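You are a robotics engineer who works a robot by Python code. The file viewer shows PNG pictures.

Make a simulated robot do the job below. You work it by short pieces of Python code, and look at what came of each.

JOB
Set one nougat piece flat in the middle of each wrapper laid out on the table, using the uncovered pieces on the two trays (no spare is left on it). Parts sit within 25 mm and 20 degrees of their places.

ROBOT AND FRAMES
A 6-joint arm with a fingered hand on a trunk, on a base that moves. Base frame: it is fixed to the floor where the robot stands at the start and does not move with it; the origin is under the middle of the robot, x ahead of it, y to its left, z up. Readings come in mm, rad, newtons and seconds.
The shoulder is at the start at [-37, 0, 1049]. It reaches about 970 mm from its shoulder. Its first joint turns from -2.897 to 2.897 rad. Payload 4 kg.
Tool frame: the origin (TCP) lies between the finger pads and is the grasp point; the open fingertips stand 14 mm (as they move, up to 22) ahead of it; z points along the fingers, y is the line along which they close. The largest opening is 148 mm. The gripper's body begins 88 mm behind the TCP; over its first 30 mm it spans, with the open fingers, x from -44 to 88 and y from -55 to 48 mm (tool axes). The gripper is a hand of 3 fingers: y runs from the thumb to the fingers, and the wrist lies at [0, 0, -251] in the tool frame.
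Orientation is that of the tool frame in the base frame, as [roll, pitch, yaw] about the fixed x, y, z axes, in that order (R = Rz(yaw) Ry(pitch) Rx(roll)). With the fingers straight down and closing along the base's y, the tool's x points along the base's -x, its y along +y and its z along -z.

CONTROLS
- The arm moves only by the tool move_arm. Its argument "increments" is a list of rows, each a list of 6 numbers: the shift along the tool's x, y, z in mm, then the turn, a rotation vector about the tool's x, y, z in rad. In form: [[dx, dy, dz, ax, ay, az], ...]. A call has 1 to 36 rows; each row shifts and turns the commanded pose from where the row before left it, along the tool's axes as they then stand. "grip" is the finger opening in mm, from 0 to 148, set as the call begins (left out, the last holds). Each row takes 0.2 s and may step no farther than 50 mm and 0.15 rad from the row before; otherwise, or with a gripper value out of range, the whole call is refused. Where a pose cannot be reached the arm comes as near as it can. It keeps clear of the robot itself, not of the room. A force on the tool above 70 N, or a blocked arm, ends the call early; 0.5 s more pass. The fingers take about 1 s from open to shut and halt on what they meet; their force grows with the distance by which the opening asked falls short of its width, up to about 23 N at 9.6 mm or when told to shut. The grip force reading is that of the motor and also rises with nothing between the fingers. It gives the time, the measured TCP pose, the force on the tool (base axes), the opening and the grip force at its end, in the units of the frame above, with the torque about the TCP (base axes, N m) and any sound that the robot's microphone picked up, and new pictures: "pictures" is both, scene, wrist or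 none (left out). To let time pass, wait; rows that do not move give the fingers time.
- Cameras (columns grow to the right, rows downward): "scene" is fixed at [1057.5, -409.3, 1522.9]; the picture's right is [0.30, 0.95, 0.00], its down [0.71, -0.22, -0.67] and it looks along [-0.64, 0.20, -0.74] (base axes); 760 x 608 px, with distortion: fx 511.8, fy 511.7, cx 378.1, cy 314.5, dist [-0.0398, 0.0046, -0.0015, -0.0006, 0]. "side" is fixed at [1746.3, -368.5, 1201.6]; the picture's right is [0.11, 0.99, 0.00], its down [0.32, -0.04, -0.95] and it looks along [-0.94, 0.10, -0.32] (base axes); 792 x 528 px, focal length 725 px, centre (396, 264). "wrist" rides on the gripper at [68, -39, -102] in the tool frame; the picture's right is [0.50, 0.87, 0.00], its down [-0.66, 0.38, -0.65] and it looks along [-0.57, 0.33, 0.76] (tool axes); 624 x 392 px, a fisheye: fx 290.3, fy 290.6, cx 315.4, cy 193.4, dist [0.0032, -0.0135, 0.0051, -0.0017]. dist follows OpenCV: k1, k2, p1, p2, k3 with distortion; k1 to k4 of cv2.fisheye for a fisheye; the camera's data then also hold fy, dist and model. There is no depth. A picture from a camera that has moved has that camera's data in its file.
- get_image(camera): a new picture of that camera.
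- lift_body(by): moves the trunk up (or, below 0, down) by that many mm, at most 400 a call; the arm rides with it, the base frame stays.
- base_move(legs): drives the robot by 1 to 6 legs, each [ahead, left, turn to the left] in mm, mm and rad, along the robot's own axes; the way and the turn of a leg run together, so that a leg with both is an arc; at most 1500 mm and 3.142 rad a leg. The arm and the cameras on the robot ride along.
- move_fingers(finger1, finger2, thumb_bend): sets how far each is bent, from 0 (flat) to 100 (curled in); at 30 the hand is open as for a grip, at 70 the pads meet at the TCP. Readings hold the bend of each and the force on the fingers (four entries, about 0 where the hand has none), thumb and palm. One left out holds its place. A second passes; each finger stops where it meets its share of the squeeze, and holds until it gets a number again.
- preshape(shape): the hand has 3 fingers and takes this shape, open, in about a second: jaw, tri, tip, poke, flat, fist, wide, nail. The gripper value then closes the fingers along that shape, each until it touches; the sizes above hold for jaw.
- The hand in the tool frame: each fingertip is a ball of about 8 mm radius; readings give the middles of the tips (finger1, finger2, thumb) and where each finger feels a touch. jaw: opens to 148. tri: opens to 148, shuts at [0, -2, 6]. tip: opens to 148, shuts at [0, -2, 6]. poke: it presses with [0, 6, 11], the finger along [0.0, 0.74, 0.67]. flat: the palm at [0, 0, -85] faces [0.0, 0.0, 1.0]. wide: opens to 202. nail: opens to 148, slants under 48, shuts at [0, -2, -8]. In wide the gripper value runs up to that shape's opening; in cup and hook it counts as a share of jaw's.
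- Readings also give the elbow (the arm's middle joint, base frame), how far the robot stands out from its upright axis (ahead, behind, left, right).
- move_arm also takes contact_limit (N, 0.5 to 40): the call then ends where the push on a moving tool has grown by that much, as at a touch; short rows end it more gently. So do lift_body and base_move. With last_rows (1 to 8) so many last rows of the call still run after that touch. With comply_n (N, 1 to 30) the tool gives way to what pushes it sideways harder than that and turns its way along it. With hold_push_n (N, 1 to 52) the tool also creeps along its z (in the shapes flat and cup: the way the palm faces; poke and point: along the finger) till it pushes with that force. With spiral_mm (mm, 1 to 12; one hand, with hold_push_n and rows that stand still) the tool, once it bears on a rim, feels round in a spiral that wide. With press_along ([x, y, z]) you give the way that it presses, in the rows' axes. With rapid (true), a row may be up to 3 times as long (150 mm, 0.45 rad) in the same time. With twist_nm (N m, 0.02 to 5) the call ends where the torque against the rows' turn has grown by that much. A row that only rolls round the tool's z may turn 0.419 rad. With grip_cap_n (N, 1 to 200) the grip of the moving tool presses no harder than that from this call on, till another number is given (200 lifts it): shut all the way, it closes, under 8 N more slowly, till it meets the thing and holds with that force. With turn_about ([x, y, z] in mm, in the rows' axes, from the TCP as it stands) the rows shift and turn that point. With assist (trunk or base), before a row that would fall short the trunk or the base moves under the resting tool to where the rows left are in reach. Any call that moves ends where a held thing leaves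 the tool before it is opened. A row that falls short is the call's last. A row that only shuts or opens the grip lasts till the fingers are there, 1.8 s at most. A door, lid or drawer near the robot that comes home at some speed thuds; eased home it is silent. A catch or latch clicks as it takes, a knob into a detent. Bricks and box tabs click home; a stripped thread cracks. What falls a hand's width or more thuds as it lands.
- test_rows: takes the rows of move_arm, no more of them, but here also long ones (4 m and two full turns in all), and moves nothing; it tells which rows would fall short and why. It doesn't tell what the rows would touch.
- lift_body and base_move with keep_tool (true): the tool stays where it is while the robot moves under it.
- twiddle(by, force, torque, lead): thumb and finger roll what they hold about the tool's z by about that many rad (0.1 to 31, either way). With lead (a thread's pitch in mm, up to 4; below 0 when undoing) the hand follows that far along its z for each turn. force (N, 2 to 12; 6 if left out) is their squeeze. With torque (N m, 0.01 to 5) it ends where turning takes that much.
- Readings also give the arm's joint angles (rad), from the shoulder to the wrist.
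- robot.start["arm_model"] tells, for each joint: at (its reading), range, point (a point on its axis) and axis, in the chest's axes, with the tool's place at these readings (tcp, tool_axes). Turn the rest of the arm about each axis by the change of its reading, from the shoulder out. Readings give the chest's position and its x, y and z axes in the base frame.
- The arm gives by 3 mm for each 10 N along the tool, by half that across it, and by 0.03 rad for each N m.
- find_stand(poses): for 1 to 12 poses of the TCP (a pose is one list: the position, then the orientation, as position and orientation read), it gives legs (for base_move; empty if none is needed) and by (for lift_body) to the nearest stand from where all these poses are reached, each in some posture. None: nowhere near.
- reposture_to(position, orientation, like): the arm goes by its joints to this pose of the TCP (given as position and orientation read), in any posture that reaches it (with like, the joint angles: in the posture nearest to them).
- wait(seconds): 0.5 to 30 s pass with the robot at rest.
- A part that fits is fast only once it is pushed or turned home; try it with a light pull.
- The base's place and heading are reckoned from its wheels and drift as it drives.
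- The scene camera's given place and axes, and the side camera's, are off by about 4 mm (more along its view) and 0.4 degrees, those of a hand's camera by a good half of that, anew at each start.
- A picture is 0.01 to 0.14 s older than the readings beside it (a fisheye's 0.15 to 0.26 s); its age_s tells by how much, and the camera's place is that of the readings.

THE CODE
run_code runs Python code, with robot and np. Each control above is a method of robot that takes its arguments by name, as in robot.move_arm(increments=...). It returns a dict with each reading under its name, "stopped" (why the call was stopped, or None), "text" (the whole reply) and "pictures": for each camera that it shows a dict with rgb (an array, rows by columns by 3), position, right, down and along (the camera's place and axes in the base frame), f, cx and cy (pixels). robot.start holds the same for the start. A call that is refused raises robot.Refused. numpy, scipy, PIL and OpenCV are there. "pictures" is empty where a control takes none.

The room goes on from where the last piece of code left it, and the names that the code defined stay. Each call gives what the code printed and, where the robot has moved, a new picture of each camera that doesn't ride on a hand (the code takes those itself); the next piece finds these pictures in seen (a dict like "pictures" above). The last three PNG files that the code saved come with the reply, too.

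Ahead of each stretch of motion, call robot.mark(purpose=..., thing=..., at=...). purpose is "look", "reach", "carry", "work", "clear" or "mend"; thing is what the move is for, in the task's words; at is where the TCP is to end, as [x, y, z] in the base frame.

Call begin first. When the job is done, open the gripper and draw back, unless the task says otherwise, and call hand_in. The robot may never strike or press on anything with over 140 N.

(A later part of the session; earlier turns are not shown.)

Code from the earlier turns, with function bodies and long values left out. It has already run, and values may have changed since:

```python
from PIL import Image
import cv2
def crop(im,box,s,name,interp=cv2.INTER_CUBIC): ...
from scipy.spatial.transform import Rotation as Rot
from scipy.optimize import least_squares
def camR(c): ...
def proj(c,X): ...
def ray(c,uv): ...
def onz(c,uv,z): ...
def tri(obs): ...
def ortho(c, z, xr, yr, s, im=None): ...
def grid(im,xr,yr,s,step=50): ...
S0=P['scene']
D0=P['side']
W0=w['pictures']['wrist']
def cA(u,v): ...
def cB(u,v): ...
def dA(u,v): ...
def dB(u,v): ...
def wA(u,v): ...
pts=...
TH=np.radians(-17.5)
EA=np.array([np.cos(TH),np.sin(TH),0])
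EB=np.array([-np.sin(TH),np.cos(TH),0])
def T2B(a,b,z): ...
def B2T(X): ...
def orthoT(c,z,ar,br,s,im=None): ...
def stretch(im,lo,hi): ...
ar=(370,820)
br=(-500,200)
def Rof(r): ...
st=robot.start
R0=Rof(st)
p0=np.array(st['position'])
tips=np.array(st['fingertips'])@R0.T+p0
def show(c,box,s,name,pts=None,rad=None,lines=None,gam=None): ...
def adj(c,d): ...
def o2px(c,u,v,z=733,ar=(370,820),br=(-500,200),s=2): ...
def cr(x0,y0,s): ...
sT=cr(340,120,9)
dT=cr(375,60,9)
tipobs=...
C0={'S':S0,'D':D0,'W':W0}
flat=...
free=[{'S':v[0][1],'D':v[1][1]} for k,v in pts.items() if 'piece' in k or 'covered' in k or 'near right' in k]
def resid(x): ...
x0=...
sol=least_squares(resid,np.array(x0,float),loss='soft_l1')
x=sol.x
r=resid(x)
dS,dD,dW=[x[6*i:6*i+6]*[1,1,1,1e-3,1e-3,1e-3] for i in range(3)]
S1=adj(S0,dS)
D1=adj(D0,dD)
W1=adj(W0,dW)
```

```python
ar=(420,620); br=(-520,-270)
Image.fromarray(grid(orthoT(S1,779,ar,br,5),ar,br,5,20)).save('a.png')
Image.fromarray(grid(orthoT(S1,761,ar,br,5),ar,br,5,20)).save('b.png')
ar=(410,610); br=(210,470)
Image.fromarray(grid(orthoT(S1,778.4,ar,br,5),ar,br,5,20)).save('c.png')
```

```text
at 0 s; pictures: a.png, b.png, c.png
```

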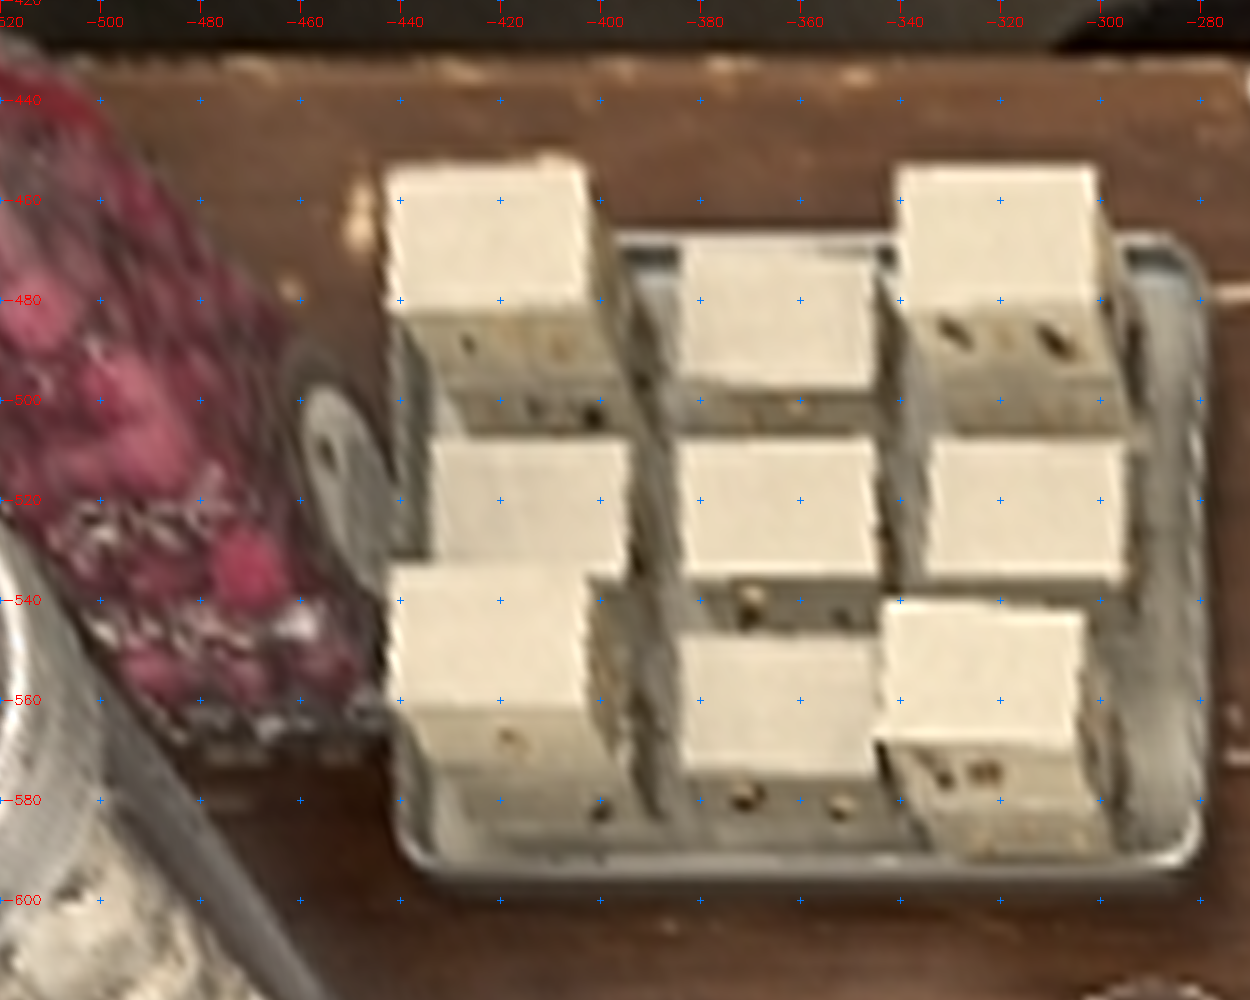

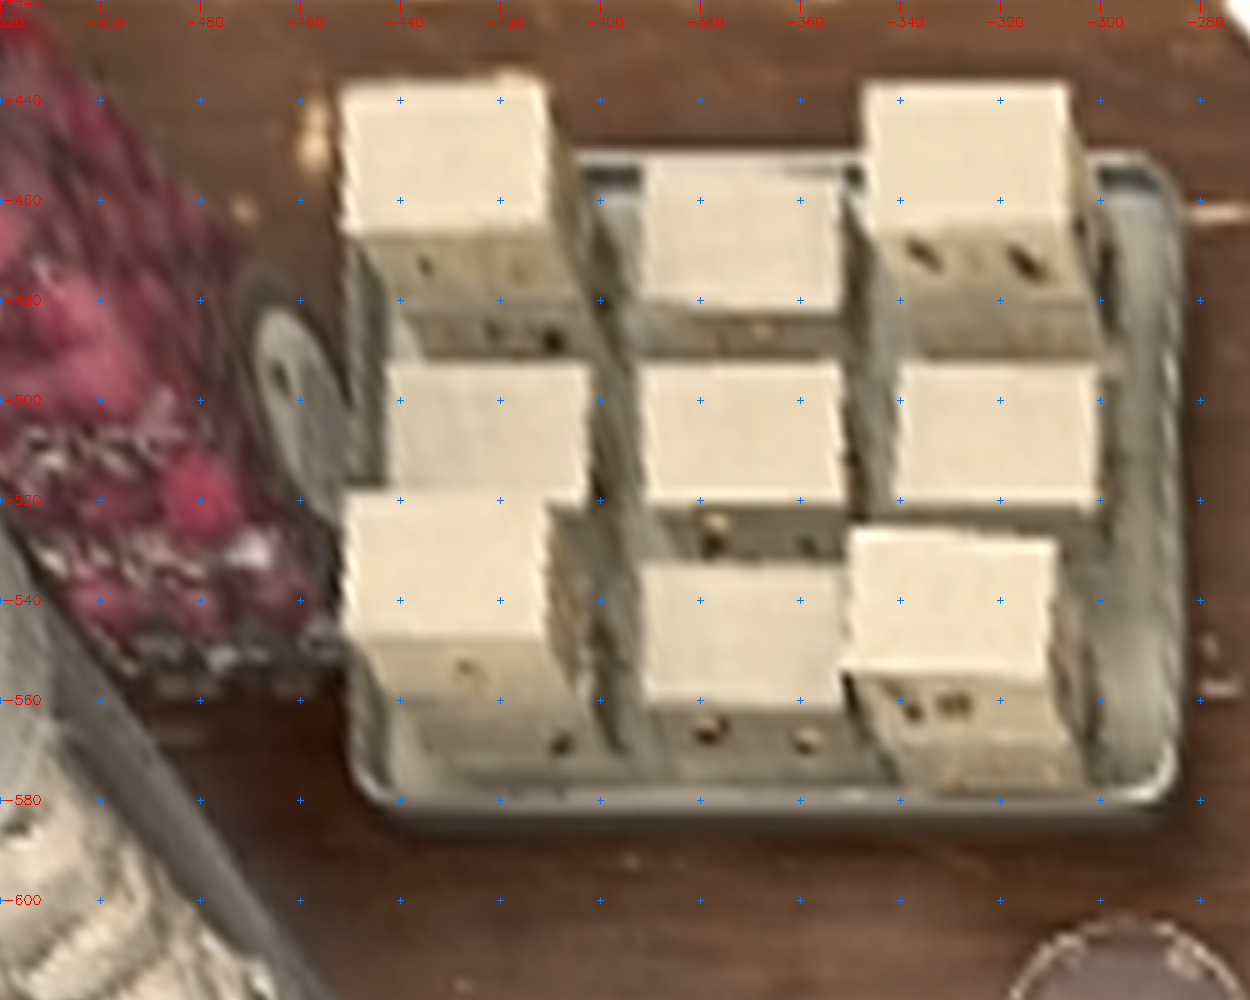

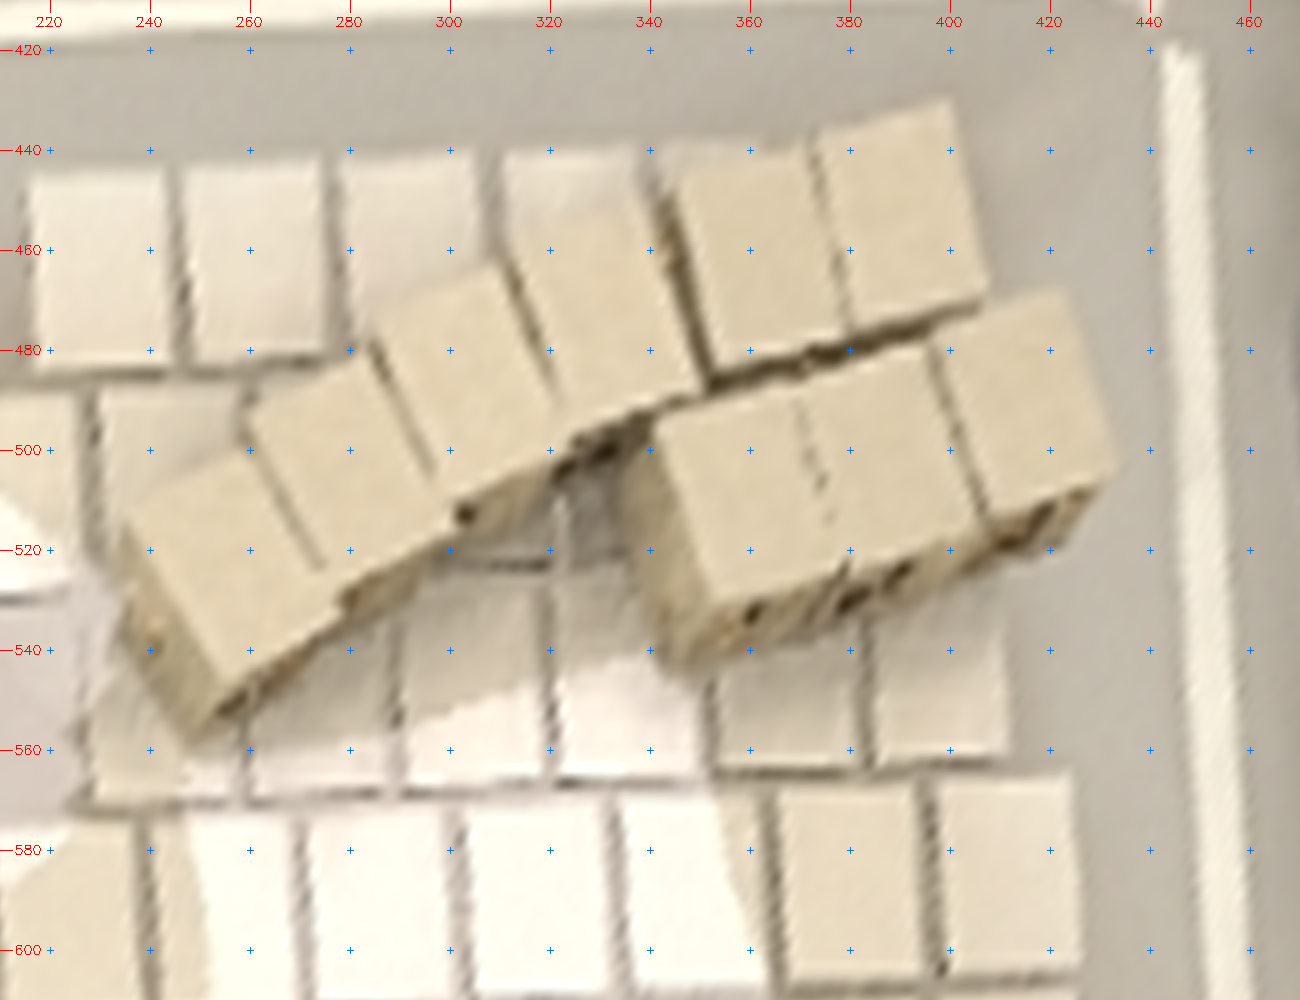

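```python
ar=(410,830); br=(-430,160)
im=grid(stretch(orthoT(S1,740,ar,br,2.5),185,255),ar,br,2.5,50); Image.fromarray(im).save('a.png')
im=grid(stretch(orthoT(W1,740,ar,br,2.5),140,245),ar,br,2.5,50); Image.fromarray(im).save('b.png')
def Rdown(psi):
    # psi: heading of tool y measured from base y (ccw), fingers straight down
    return Rot.from_euler('z',psi).as_matrix()@np.diag([-1.,1,-1])
def pose(p,R): return list(map(float,p))+list(map(float,Rot.from_matrix(R).as_euler('xyz')))
def TB(a,b,z): return T2B(np.array(float(a)),np.array(float(b)),np.array(float(z)))
ps=[pose(TB(a,b,z),Rdown(TH)) for a,b,z in [(760,90,765),(715,-360,765),(715,-360,830),(760,90,830),(467,-425,770),(550,-425,850),(450,395,780),(490,420,850),(480,-220,765),(480,60,765)]]
print(robot.find_stand(poses=ps))
```

```text
{'stopped': None, 'text': 'legs: [[225.0, -150.0, 0.0]]\nby: 0.0', 'legs': [[225.0, -150.0, 0.0]], 'by': 0.0, 'pictures': {}}
at 0 s; pictures: scene, side, a.png, b.png
```

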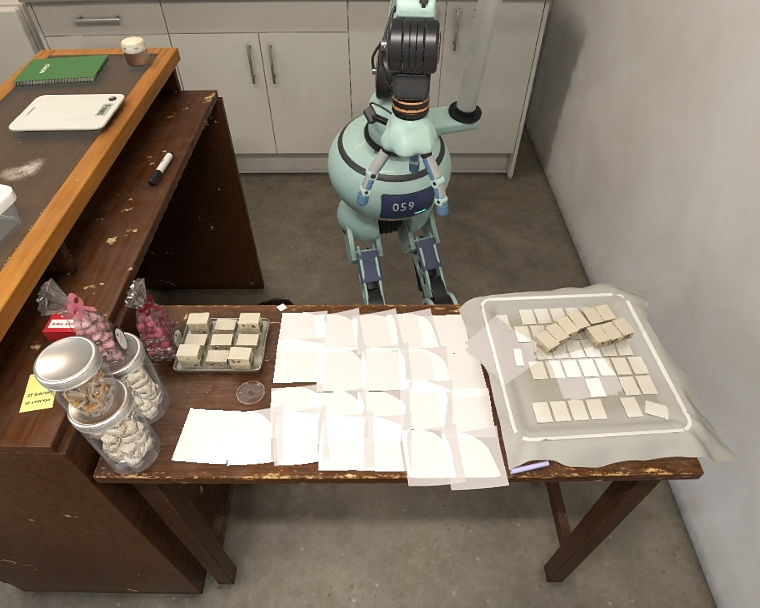

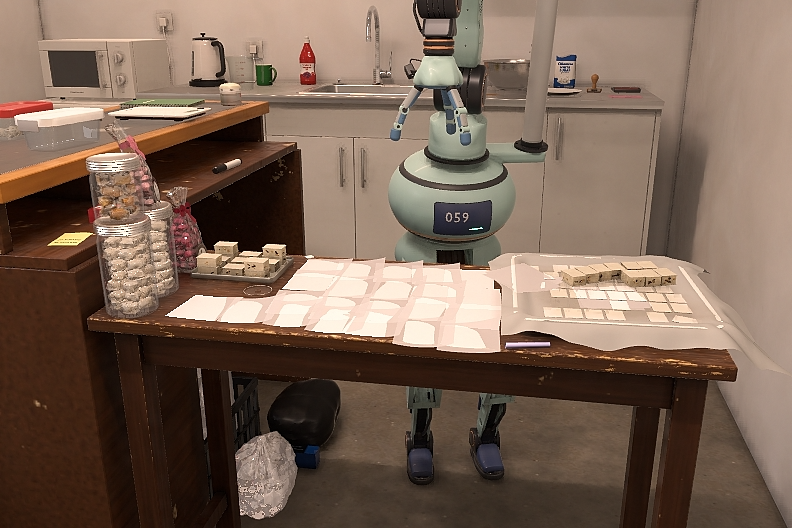

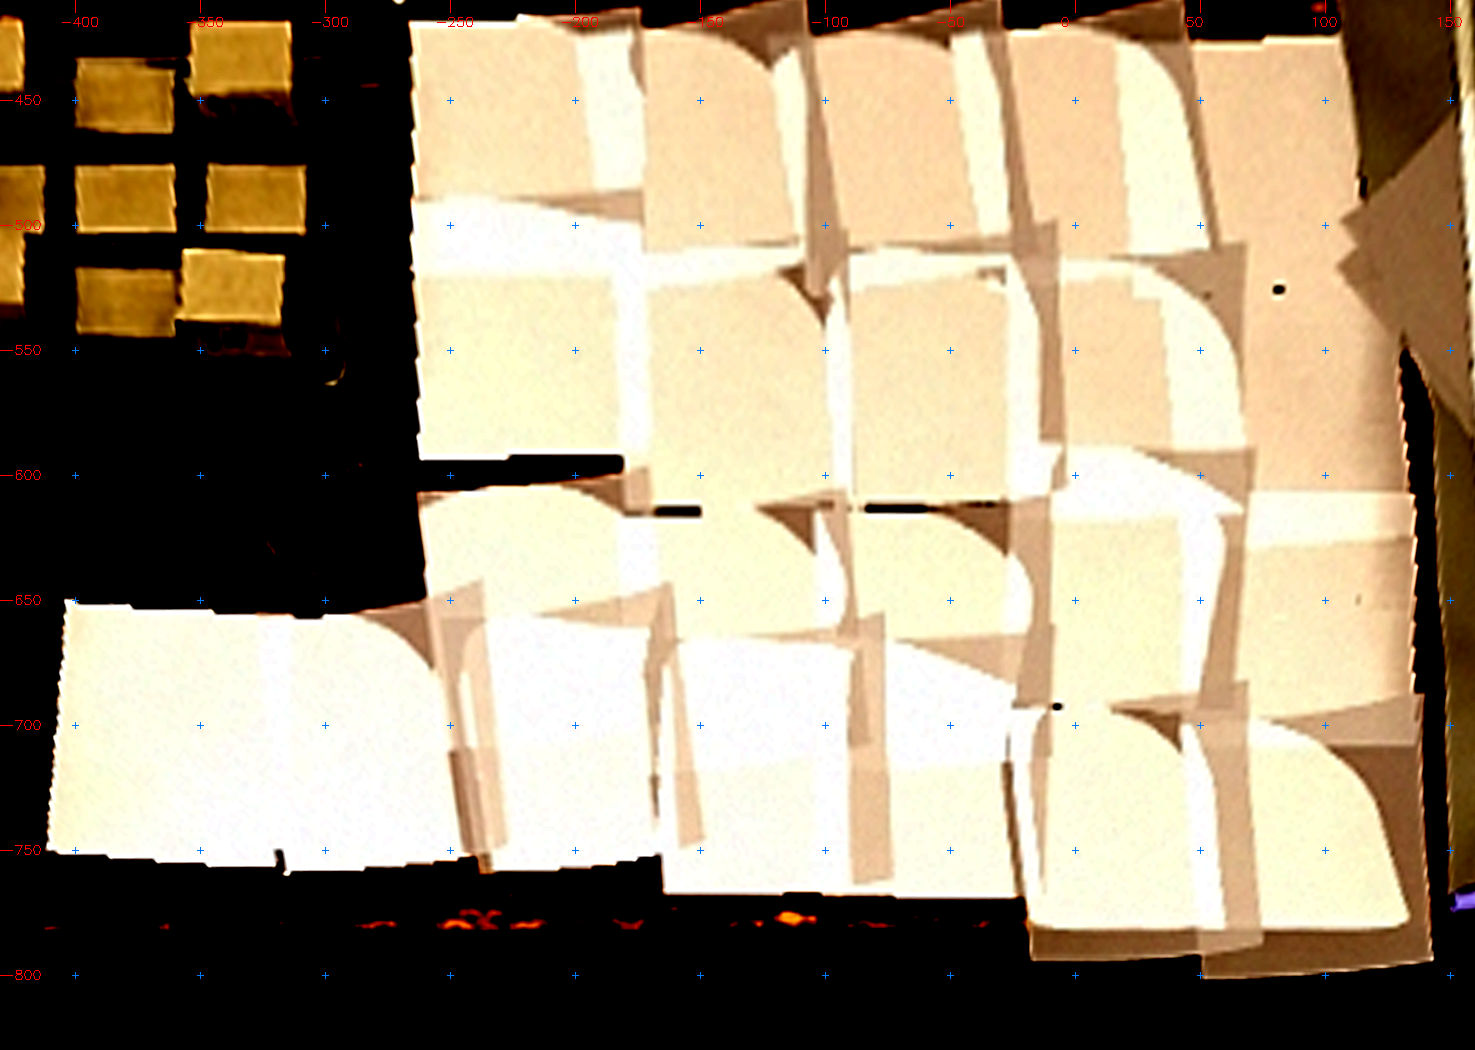

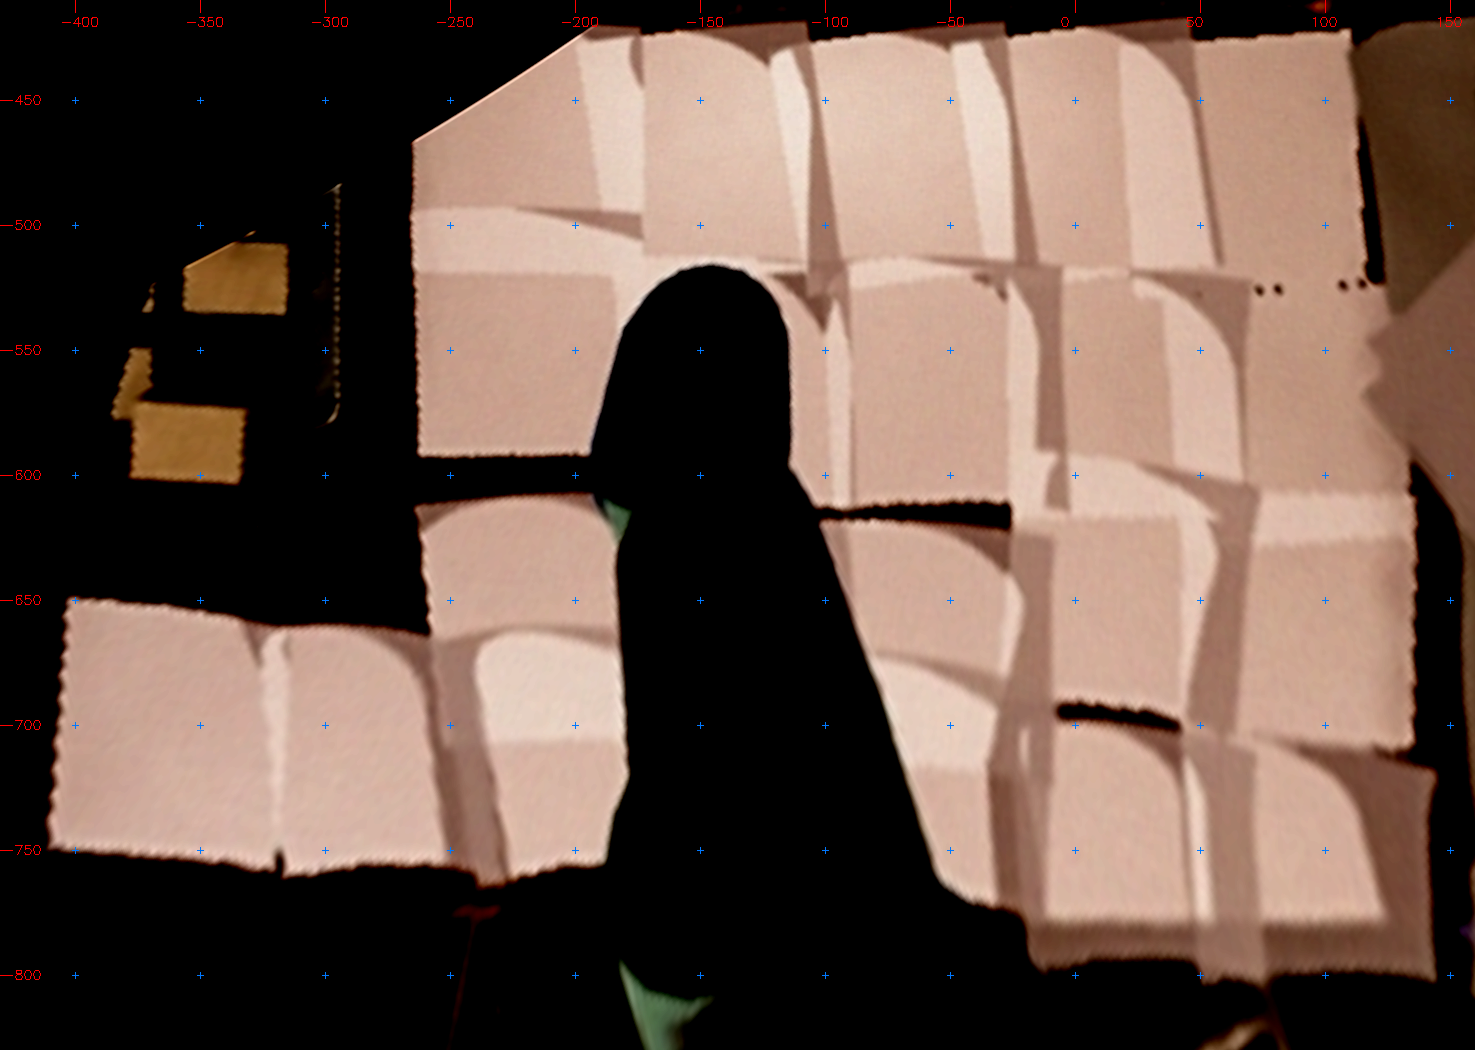

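```python
WR={'11':(469,-220,1),'12':(471,-149,5),'13':(470,-71,5),'14':(470,3,6),'15':(475,67,4),
'21':(542,-218,1),'22':(563,-137,1),'23':(561,-53,0),'24':(566,21,0),'25':(576,85,3),
'31':(656,-213,3),'32':(666,-136,1),'33':(666,-57,0),'34':(642,20,-3),'35':(657,90,0),
'41':(703,-361,-4),'42':(707,-276,4),'43':(707,-202,5),'44':(717,-120,2),'45':(718,-47,0),'46':(744,26,3),'47':(749,95,3)}
test=[(752,95,765),(708,-365,765),(708,-365,820),(752,95,820),(467,-425,770),(550,-425,830),(450,395,780),(495,420,830),(469,-220,765),(470,3,765)]
for da,db in [(130,-50),(150,-50),(170,-50),(190,-50),(150,-90),(170,-90),(190,-90),(210,-90)]:
    ps=[pose(TB(a-da,b-db,z),Rdown(TH)) for a,b,z in test]
    r=robot.find_stand(poses=ps); print(da,db,TB(da,db,0).round(),r['legs'],r['by'])
show(S1,(20,260,280,480),5,'a.png'); show(D1,(70,110,310,330),5,'b.png')
for n,s,d in [('059',(403,207),(457,217)),('bag top',(137,287),(175,192)),('tag',(177,337),(202,251))]:
    X,e=tri([(S1,np.array(s,float)),(D1,np.array(d,float))]); print(n,X.round(),B2T(X).round(),e)
```

```text
130 -50 [109. -87.   0.] [[75.0, -75.0, 0.0]] 100.0
150 -50 [128. -93.   0.] [[75.0, -75.0, 0.0]] 0.0
170 -50 [147. -99.   0.] [[75.0, -75.0, 0.0]] 100.0
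190 -50 [ 166. -105.    0.] [[0.0, -75.0, 0.0]] 100.0
150 -90 [ 116. -131.    0.] [[75.0, 0.0, 0.0]] 100.0
170 -90 [ 135. -137.    0.] [[75.0, 0.0, 0.0]] 0.0
190 -90 [ 154. -143.    0.] [[75.0, 75.0, 0.0]] 100.0
210 -90 [ 173. -149.    0.] [] 100.0
059 [ 55. -18. 746.] [ 58.  -0. 746.] [array([ 0.1, -0. ]), array([-0.1,  0. ])]
bag top [ 316. -628.  886.] [ 490. -504.  886.] [array([-2.6,  0.5]), array([2.3, 0.2])]
tag [ 354. -586.  776.] [ 514. -452.  776.] [array([ 0.2, -0. ]), array([-0.2, -0. ])]
at 0 s; pictures: scene, side, a.png, b.png
```

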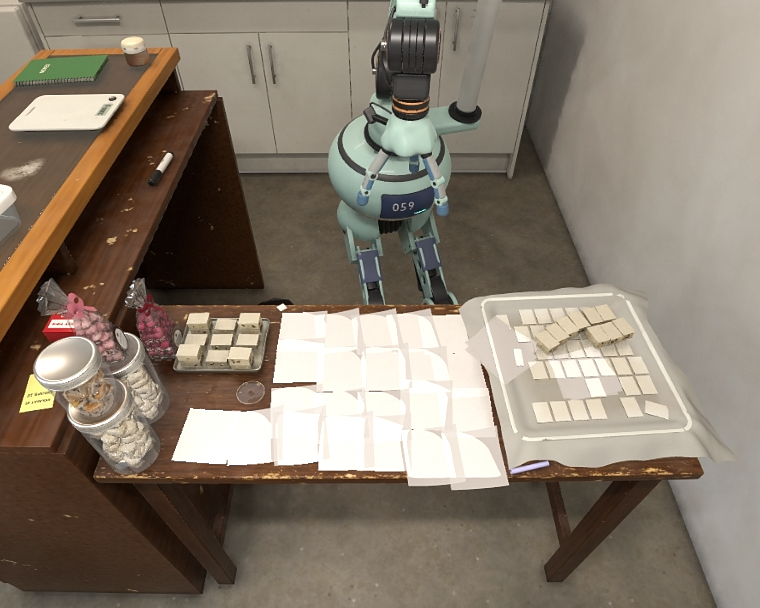

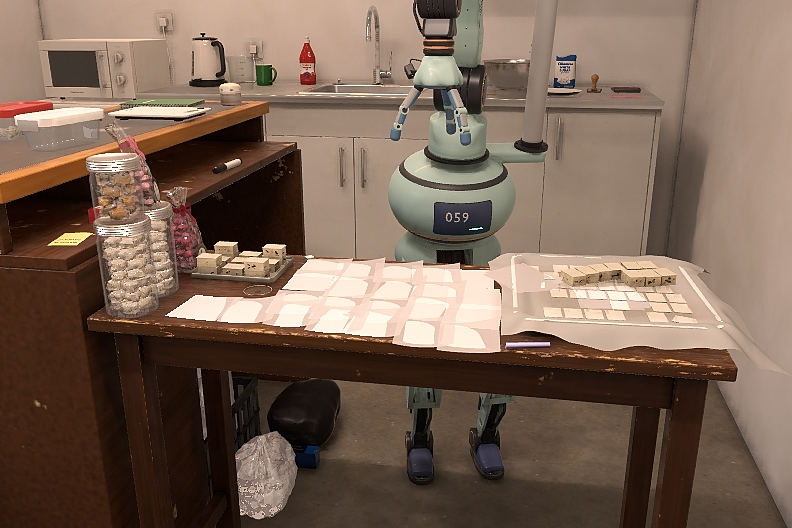

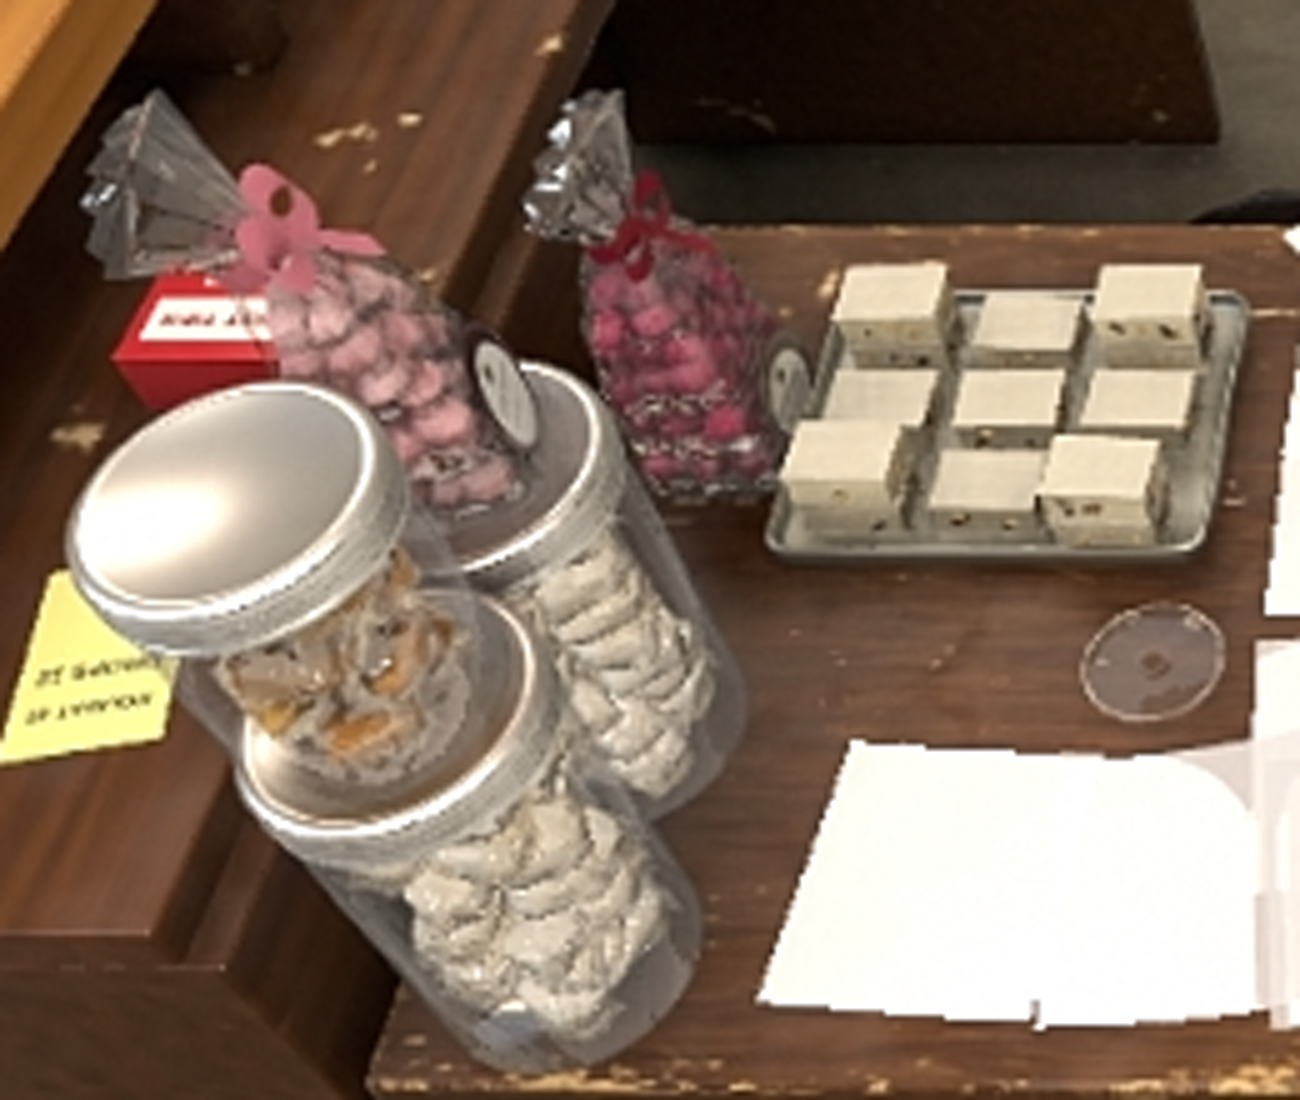

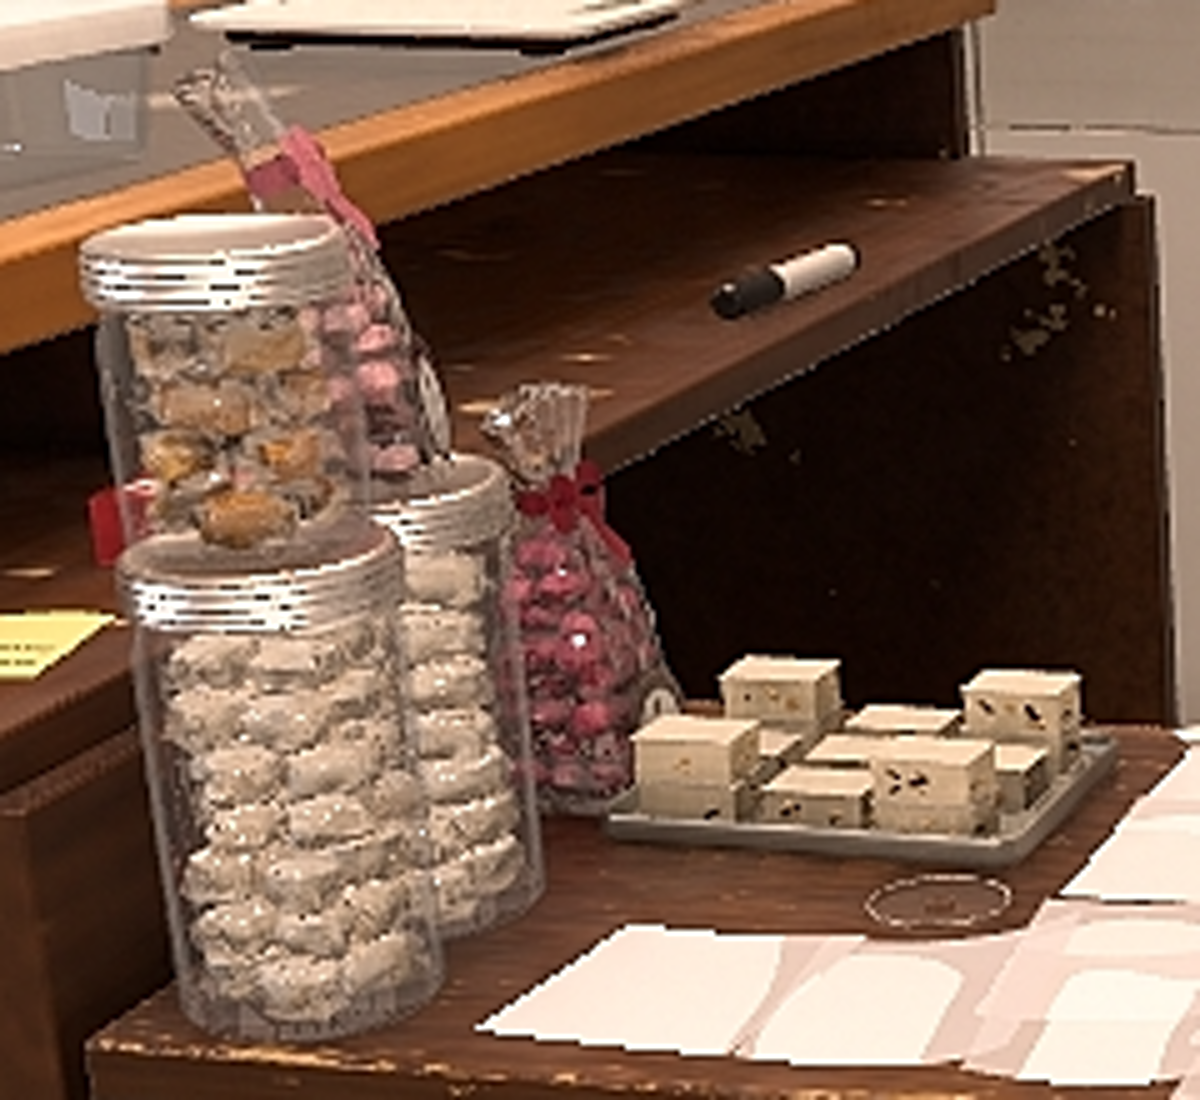

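```python
AM=st['arm_model']
def fk(q,chp,chR):
    R=np.array(AM['tool_axes']).T.copy(); p=np.array(AM['tcp'],float)
    for i in range(6,-1,-1):
        ax=np.array(AM['axis'][i],float)
        if not ax.any(): continue
        Q=Rot.from_rotvec(ax/np.linalg.norm(ax)*(q[i]-AM['at'][i])).as_matrix(); o=np.array(AM['point'][i])
        p=o+Q@(p-o); R=Q@R
    return chp+chR@p, chR@R
chp0=np.array(st['chest position']); chR0=np.array(st['chest axes']).T
print(fk(st['joint angles'],chp0,chR0))
idx=[0,1,3,4,5,6]
def ik(p,R,chp,chR,q0):
    def f(x):
        q=np.zeros(7); q[idx]=x; pp,RR=fk(q,chp,chR)
        return np.r_[pp-p,300*Rot.from_matrix(RR@R.T).as_rotvec()]
    s=least_squares(f,np.array(q0)[idx]); q=np.zeros(7); q[idx]=s.x
    return q,np.linalg.norm(s.fun)
for da,db in [(170,-60),(200,-70),(220,-70)]:
    print(da,db)
    for a,b,z in test:
        q,e=ik(TB(a,b,z),Rdown(TH),chp0+TB(da,db,0),chR0,st['joint angles']); print('  ',a,b,z,q.round(2),round(e,1))
s5=cr(20,260,5); d5=cr(70,110,5)
for n,s,d in [('rim NR',(1196,545),(1015,848)),('rim NL',(768,545),(609,824)),('rim FR',(1243,297),(1114,738)),('jar top lid',(232,497),(213,236)),('bag bow',(645,215),(570,495)),('bag2 bow',(280,230),(295,170)),('tag',(787,385),(660,712))]:
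    X,e=tri([(S1,s5(*s)),(D1,d5(*d))]); print(n,X.round(),B2T(X).round(1),e)
print('jar1 right base',B2T(onz(S1,s5(703,930),740)).round(),'jar2',B2T(onz(S1,s5(748,705),740)).round())
```

```text
(array([ 324.43275013, -119.2643959 ,  993.70611104]), array([[-1.00006323e+00,  1.51739154e-03,  2.69796347e-04],
       [ 1.51738067e-03,  9.99998848e-01, -4.04838637e-05],
       [-2.69857466e-04, -4.00744583e-05, -1.00006438e+00]]))
170 -60
   752 95 765 [ 0.04  0.88  0.    1.18  0.01  0.9  -1.31] 0.0
   708 -365 765 [ 0.78  0.94  0.    1.15  0.16  0.92 -2.13] 0.0
   708 -365 820 [ 0.79  0.85  0.    1.16  0.15  1.01 -2.13] 0.0
   752 95 820 [ 0.04  0.79  0.    1.19  0.01  0.99 -1.31] 0.0
   467 -425 770 [ 1.12  0.66  0.    1.88  0.31  0.55 -2.65] 0.0
   550 -425 830 [ 1.03  0.63  0.    1.64  0.22  0.78 -2.44] 0.0
   450 395 780 [-0.67  0.71  0.    1.57 -0.17  0.72 -0.47] 0.0
   495 420 830 [-0.65  0.73  0.    1.35 -0.14  0.92 -0.55] 0.0
   469 -220 765 [ 0.72  0.45  0.    2.29  0.43  0.29 -2.39] 0.0
   470 3 765 [ 0.09  0.38  0.    2.36  0.07  0.22 -1.42] 0.0
200 -70
   752 95 765 [ 0.01  0.81  0.    1.33  0.    0.82 -1.28] 0.0
   708 -365 765 [ 0.79  0.86  0.    1.33  0.17  0.83 -2.16] 0.0
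   708 -365 820 [ 0.8   0.77  0.    1.33  0.16  0.92 -2.16] 0.0
   752 95 820 [ 0.01  0.72  0.    1.33  0.    0.91 -1.28] 0.0
   467 -425 770 [ 1.15  0.62  0.    1.98  0.35  0.49 -2.72] 0.0
   550 -425 830 [ 1.05  0.58  0.    1.76  0.24  0.72 -2.49] 0.0
   450 395 780 [-0.73  0.7   0.    1.6  -0.18  0.71 -0.4 ] 0.0
   495 420 830 [-0.7   0.71  0.    1.39 -0.15  0.9  -0.49] 0.0
   469 -220 765 [ 0.73  0.42  0.    2.39  0.55  0.23 -2.52] 0.0
   470 3 765 [ 0.04  0.36  0.    2.44  0.04  0.16 -1.34] 0.0
220 -70
   752 95 765 [ 0.    0.77  0.    1.42  0.    0.77 -1.27] 0.0
   708 -365 765 [ 0.8   0.82  0.    1.42  0.18  0.78 -2.19] 0.0
   708 -365 820 [ 0.82  0.73  0.    1.42  0.17  0.87 -2.18] 0.0
   752 95 820 [ 0.    0.67  0.    1.43  0.    0.86 -1.27] 0.0
   467 -425 770 [ 1.18  0.61  0.    2.03  0.38  0.47 -2.78] 0.0
   550 -425 830 [ 1.08  0.56  0.    1.82  0.25  0.7  -2.53] 0.0
   450 395 780 [-0.76  0.69  0.    1.65 -0.2   0.69 -0.36] 0.0
   495 420 830 [-0.73  0.69  0.    1.45 -0.16  0.88 -0.45] 0.0
   469 -220 765 [ 0.75  0.4   0.    2.45  0.66  0.2  -2.66] 0.0
   470 3 765 [ 0.02  0.34  0.    2.5   0.03  0.12 -1.31] 0.0
rim NR [ 453. -447.  746.] [ 566.4 -290.4  745.8] [array([ 0.6, -0.1]), array([-0.6,  0. ])]
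rim NL [ 404. -603.  745.] [ 566.2 -453.4  745.3] [array([ 0.9, -0.2]), array([-0.8, -0.1])]
rim FR [ 337. -411.  750.] [ 445.2 -290.5  750.3] [array([-0.2,  0.1]), array([ 0.2, -0. ])]
jar top lid [ 561. -677. 1000.] [ 738.1 -476.7  999.7] [array([-0.5,  0.1]), array([0.4, 0.1])]
bag bow [ 330. -615.  856.] [ 499.3 -487.2  855.8] [array([-1. ,  0.2]), array([1., 0.])]
bag2 bow [ 467. -670. 1005.] [ 647.4 -498.7 1005.3] [array([-1.5,  0.3]), array([1.2, 0.2])]
tag [ 350. -587.  772.] [ 510.2 -454.4  772.4] [array([-0.,  0.]), array([ 0.1, -0. ])]
jar1 right base [ 725. -437.  740.] jar2 [ 635. -446.  740.]
at 0 s; pictures: none, as the robot has not moved
```

```python
for da,db in [(130,-60),(150,-70),(170,-70),(190,-80)]:
    print(da,db)
    for a,b,z in test:
        r=robot.find_stand(poses=[pose(TB(a-da,b-db,z),Rdown(TH))])
        if r['legs'] or r['by']: print('   ',a,b,z,r['legs'],r['by'])
```

```text
130 -60
    752 95 765 [[150.0, 0.0, 0.0]] 0.0
    708 -365 765 [[75.0, -75.0, 0.0]] 0.0
    708 -365 820 [[75.0, -75.0, 0.0]] 0.0
    752 95 820 [[150.0, 0.0, 0.0]] 0.0
    495 420 830 [[75.0, 0.0, 0.0]] 0.0
150 -70
    752 95 765 [[75.0, 0.0, 0.0]] 100.0
    708 -365 765 [[75.0, -75.0, 0.0]] 0.0
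    708 -365 820 [[75.0, -75.0, 0.0]] 0.0
    752 95 820 [[75.0, 0.0, 0.0]] 100.0
    495 420 830 [[75.0, 0.0, 0.0]] 0.0
170 -70
    752 95 765 [[75.0, 0.0, 0.0]] 0.0
    708 -365 765 [[75.0, -75.0, 0.0]] 0.0
    708 -365 820 [[75.0, -75.0, 0.0]] 0.0
    752 95 820 [[75.0, 0.0, 0.0]] 0.0
    495 420 830 [[0.0, 75.0, 0.0]] 0.0
190 -80
    752 95 765 [[75.0, 0.0, 0.0]] 0.0
    708 -365 765 [[0.0, -75.0, 0.0]] 0.0
    708 -365 820 [[0.0, -75.0, 0.0]] 0.0
    752 95 820 [[75.0, 0.0, 0.0]] 0.0
    495 420 830 [[75.0, 0.0, 0.0]] 0.0
at 0 s; pictures: scene, side
```

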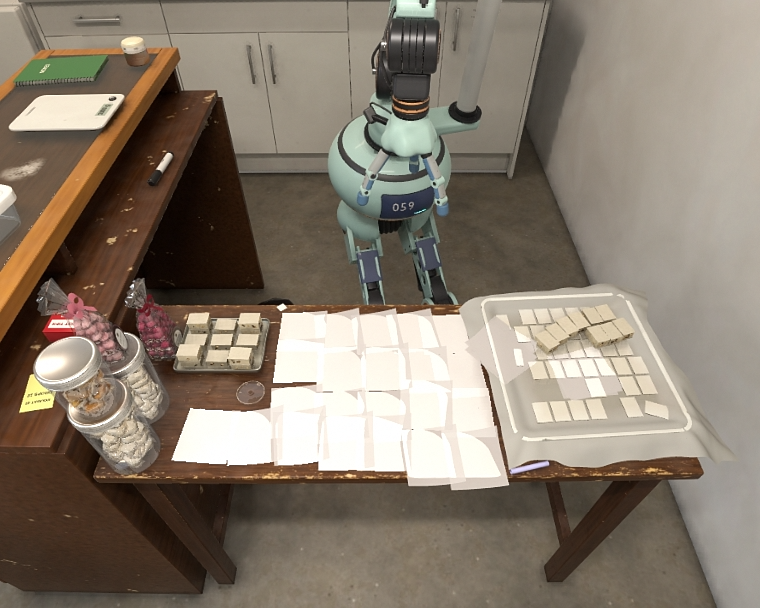

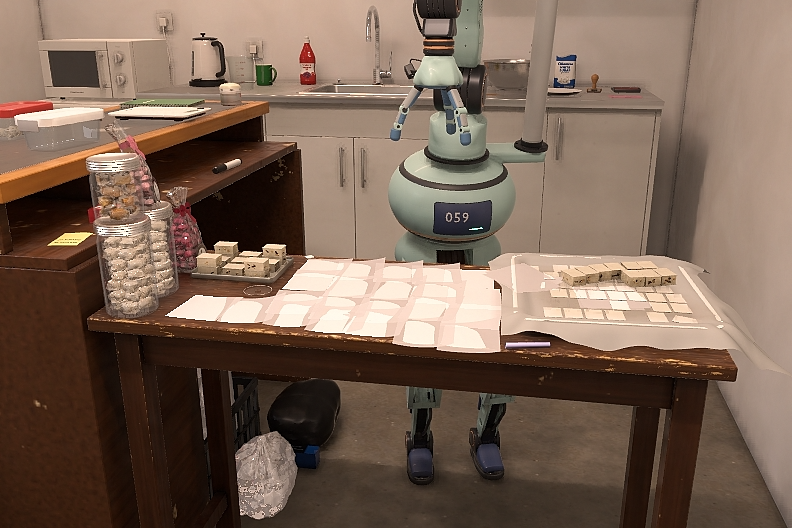

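```python
def rows_between(p0,R0,p1,R1):
    return list(R0.T@(p1-p0))+list(Rot.from_matrix(R0.T@R1).as_rotvec())
for da,db in [(130,-60),(170,-60)]:
  print(da,db)
  for a,b,z in test:
    rw=[rows_between(p0,R0,TB(a-da,b-db,z),Rdown(TH))]
    r=robot.test_rows(increments=rw); print('  ',a,b,z,r['text'][:260].replace('\n',' | '))
```

```text
130 -60
   752 95 765 every row is in reach | fingertips at the last pose, as now bent (base frame): [[583.0, 20.0, 759.0], [719.0, -23.0, 759.0], [614.0, -119.0, 759.0]]
   708 -365 765 every row is in reach | fingertips at the last pose, as now bent (base frame): [[403.0, -406.0, 759.0], [539.0, -448.0, 759.0], [434.0, -544.0, 759.0]]
   708 -365 820 every row is in reach | fingertips at the last pose, as now bent (base frame): [[403.0, -406.0, 814.0], [539.0, -448.0, 814.0], [434.0, -544.0, 814.0]]
   752 95 820 every row is in reach | fingertips at the last pose, as now bent (base frame): [[583.0, 20.0, 814.0], [719.0, -23.0, 814.0], [614.0, -119.0, 814.0]]
   467 -425 770 every row is in reach | fingertips at the last pose, as now bent (base frame): [[156.0, -391.0, 764.0], [291.0, -433.0, 764.0], [186.0, -529.0, 764.0]]
   550 -425 830 every row is in reach | fingertips at the last pose, as now bent (base frame): [[235.0, -415.0, 824.0], [370.0, -458.0, 824.0], [265.0, -554.0, 824.0]]
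   450 395 780 every row is in reach | fingertips at the last pose, as now bent (base frame): [[385.0, 397.0, 773.0], [521.0, 354.0, 773.0], [416.0, 258.0, 773.0]]
   495 420 830 every row is in reach | fingertips at the last pose, as now bent (base frame): [[436.0, 407.0, 823.0], [571.0, 364.0, 824.0], [467.0, 268.0, 823.0]]
   469 -220 765 every row is in reach | fingertips at the last pose, as now bent (base frame): [[219.0, -196.0, 758.0], [354.0, -238.0, 759.0], [250.0, -334.0, 759.0]]
   470 3 765 every row is in reach | fingertips at the last pose, as now bent (base frame): [[287.0, 17.0, 758.0], [422.0, -26.0, 759.0], [318.0, -122.0, 759.0]]
170 -60
   752 95 765 every row is in reach | fingertips at the last pose, as now bent (base frame): [[545.0, 32.0, 759.0], [681.0, -11.0, 759.0], [576.0, -107.0, 759.0]]
   708 -365 765 every row is in reach | fingertips at the last pose, as now bent (base frame): [[365.0, -394.0, 759.0], [501.0, -436.0, 759.0], [396.0, -532.0, 759.0]]
   708 -365 820 every row is in reach | fingertips at the last pose, as now bent (base frame): [[365.0, -394.0, 814.0], [501.0, -436.0, 814.0], [396.0, -532.0, 814.0]]
   752 95 820 every row is in reach | fingertips at the last pose, as now bent (base frame): [[545.0, 32.0, 814.0], [681.0, -11.0, 814.0], [576.0, -107.0, 814.0]]
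   467 -425 770 every row is in reach | fingertips at the last pose, as now bent (base frame): [[117.0, -379.0, 763.0], [253.0, -421.0, 764.0], [148.0, -517.0, 764.0]]
   550 -425 830 every row is in reach | fingertips at the last pose, as now bent (base frame): [[196.0, -403.0, 824.0], [332.0, -446.0, 824.0], [227.0, -542.0, 824.0]]
   450 395 780 every row is in reach | fingertips at the last pose, as now bent (base frame): [[347.0, 409.0, 773.0], [483.0, 366.0, 773.0], [378.0, 270.0, 773.0]]
   495 420 830 every row is in reach | fingertips at the last pose, as now bent (base frame): [[398.0, 419.0, 823.0], [533.0, 376.0, 823.0], [428.0, 280.0, 823.0]]
   469 -220 765 every row is in reach | fingertips at the last pose, as now bent (base frame): [[181.0, -184.0, 758.0], [316.0, -226.0, 759.0], [212.0, -322.0, 759.0]]
   470 3 765 every row is in reach | fingertips at the last pose, as now bent (base frame): [[249.0, 29.0, 758.0], [384.0, -14.0, 759.0], [279.0, -110.0, 758.0]]
at 0 s; pictures: scene, side
```

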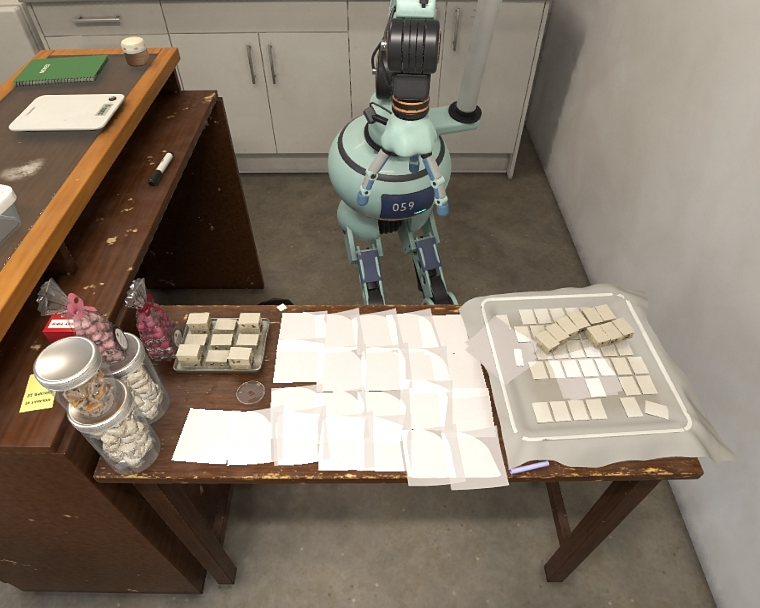

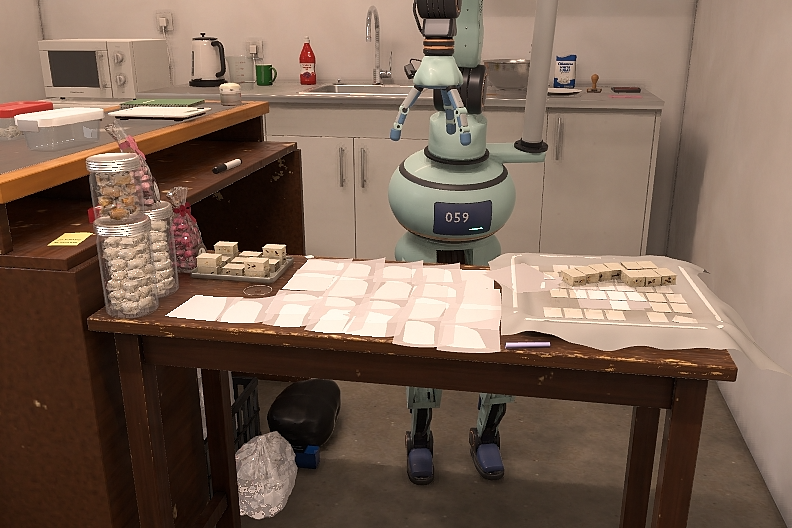

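```python
robot.mark(purpose='reach',thing='nougat piece on the large tray',at=[450,-220,994])
r=robot.base_move(legs=[[125,-102,0]])
print(r['text'])
W_b=robot.get_image(camera='wrist')['pictures']['wrist']
Image.fromarray(cv2.resize(W_b['rgb'],None,fx=2.5,fy=2.5,interpolation=cv2.INTER_CUBIC)).save('a.png')
last=r
```

```text
clock: 1.8
position: [450.5, -219.7, 994.0]
orientation: [3.141, -0.001, 3.139]
force: [-0.3, 0.5, 0.1]
torque: [-0.01, 0.0, 0.01]
grip_width: 147.9
finger_force: 0.1
shape: jaw
bend: [30.0, 30.0, 30.0]
finger forces: [0.0, 0.0, 0.0, 0.1, 0.0, 0.0]
fingertips: [[71.0, 40.7, 5.9], [-71.0, 41.4, 5.9], [0.5, -82.1, 6.4]]
joint angles: [0.356, -0.061, 0.0, 2.089, 0.077, 0.946, -1.965]
elbow: [171.2, -104.9, 1414.2]
trunk travel left (down, up): [-200.0, 117.0]
robot x, y, heading: [128.0, -99.6, 0.001]
stands out: [407.0, 308.0, 356.0, 260.0]
chest position: [58.8, -99.6, 1053.9]
chest axes: [[0.9838, -0.0008, -0.1792], [0.0009, 1.0, 0.0003], [0.1792, -0.0005, 0.9838]]
at 2 s; pictures: scene, side, a.png
```

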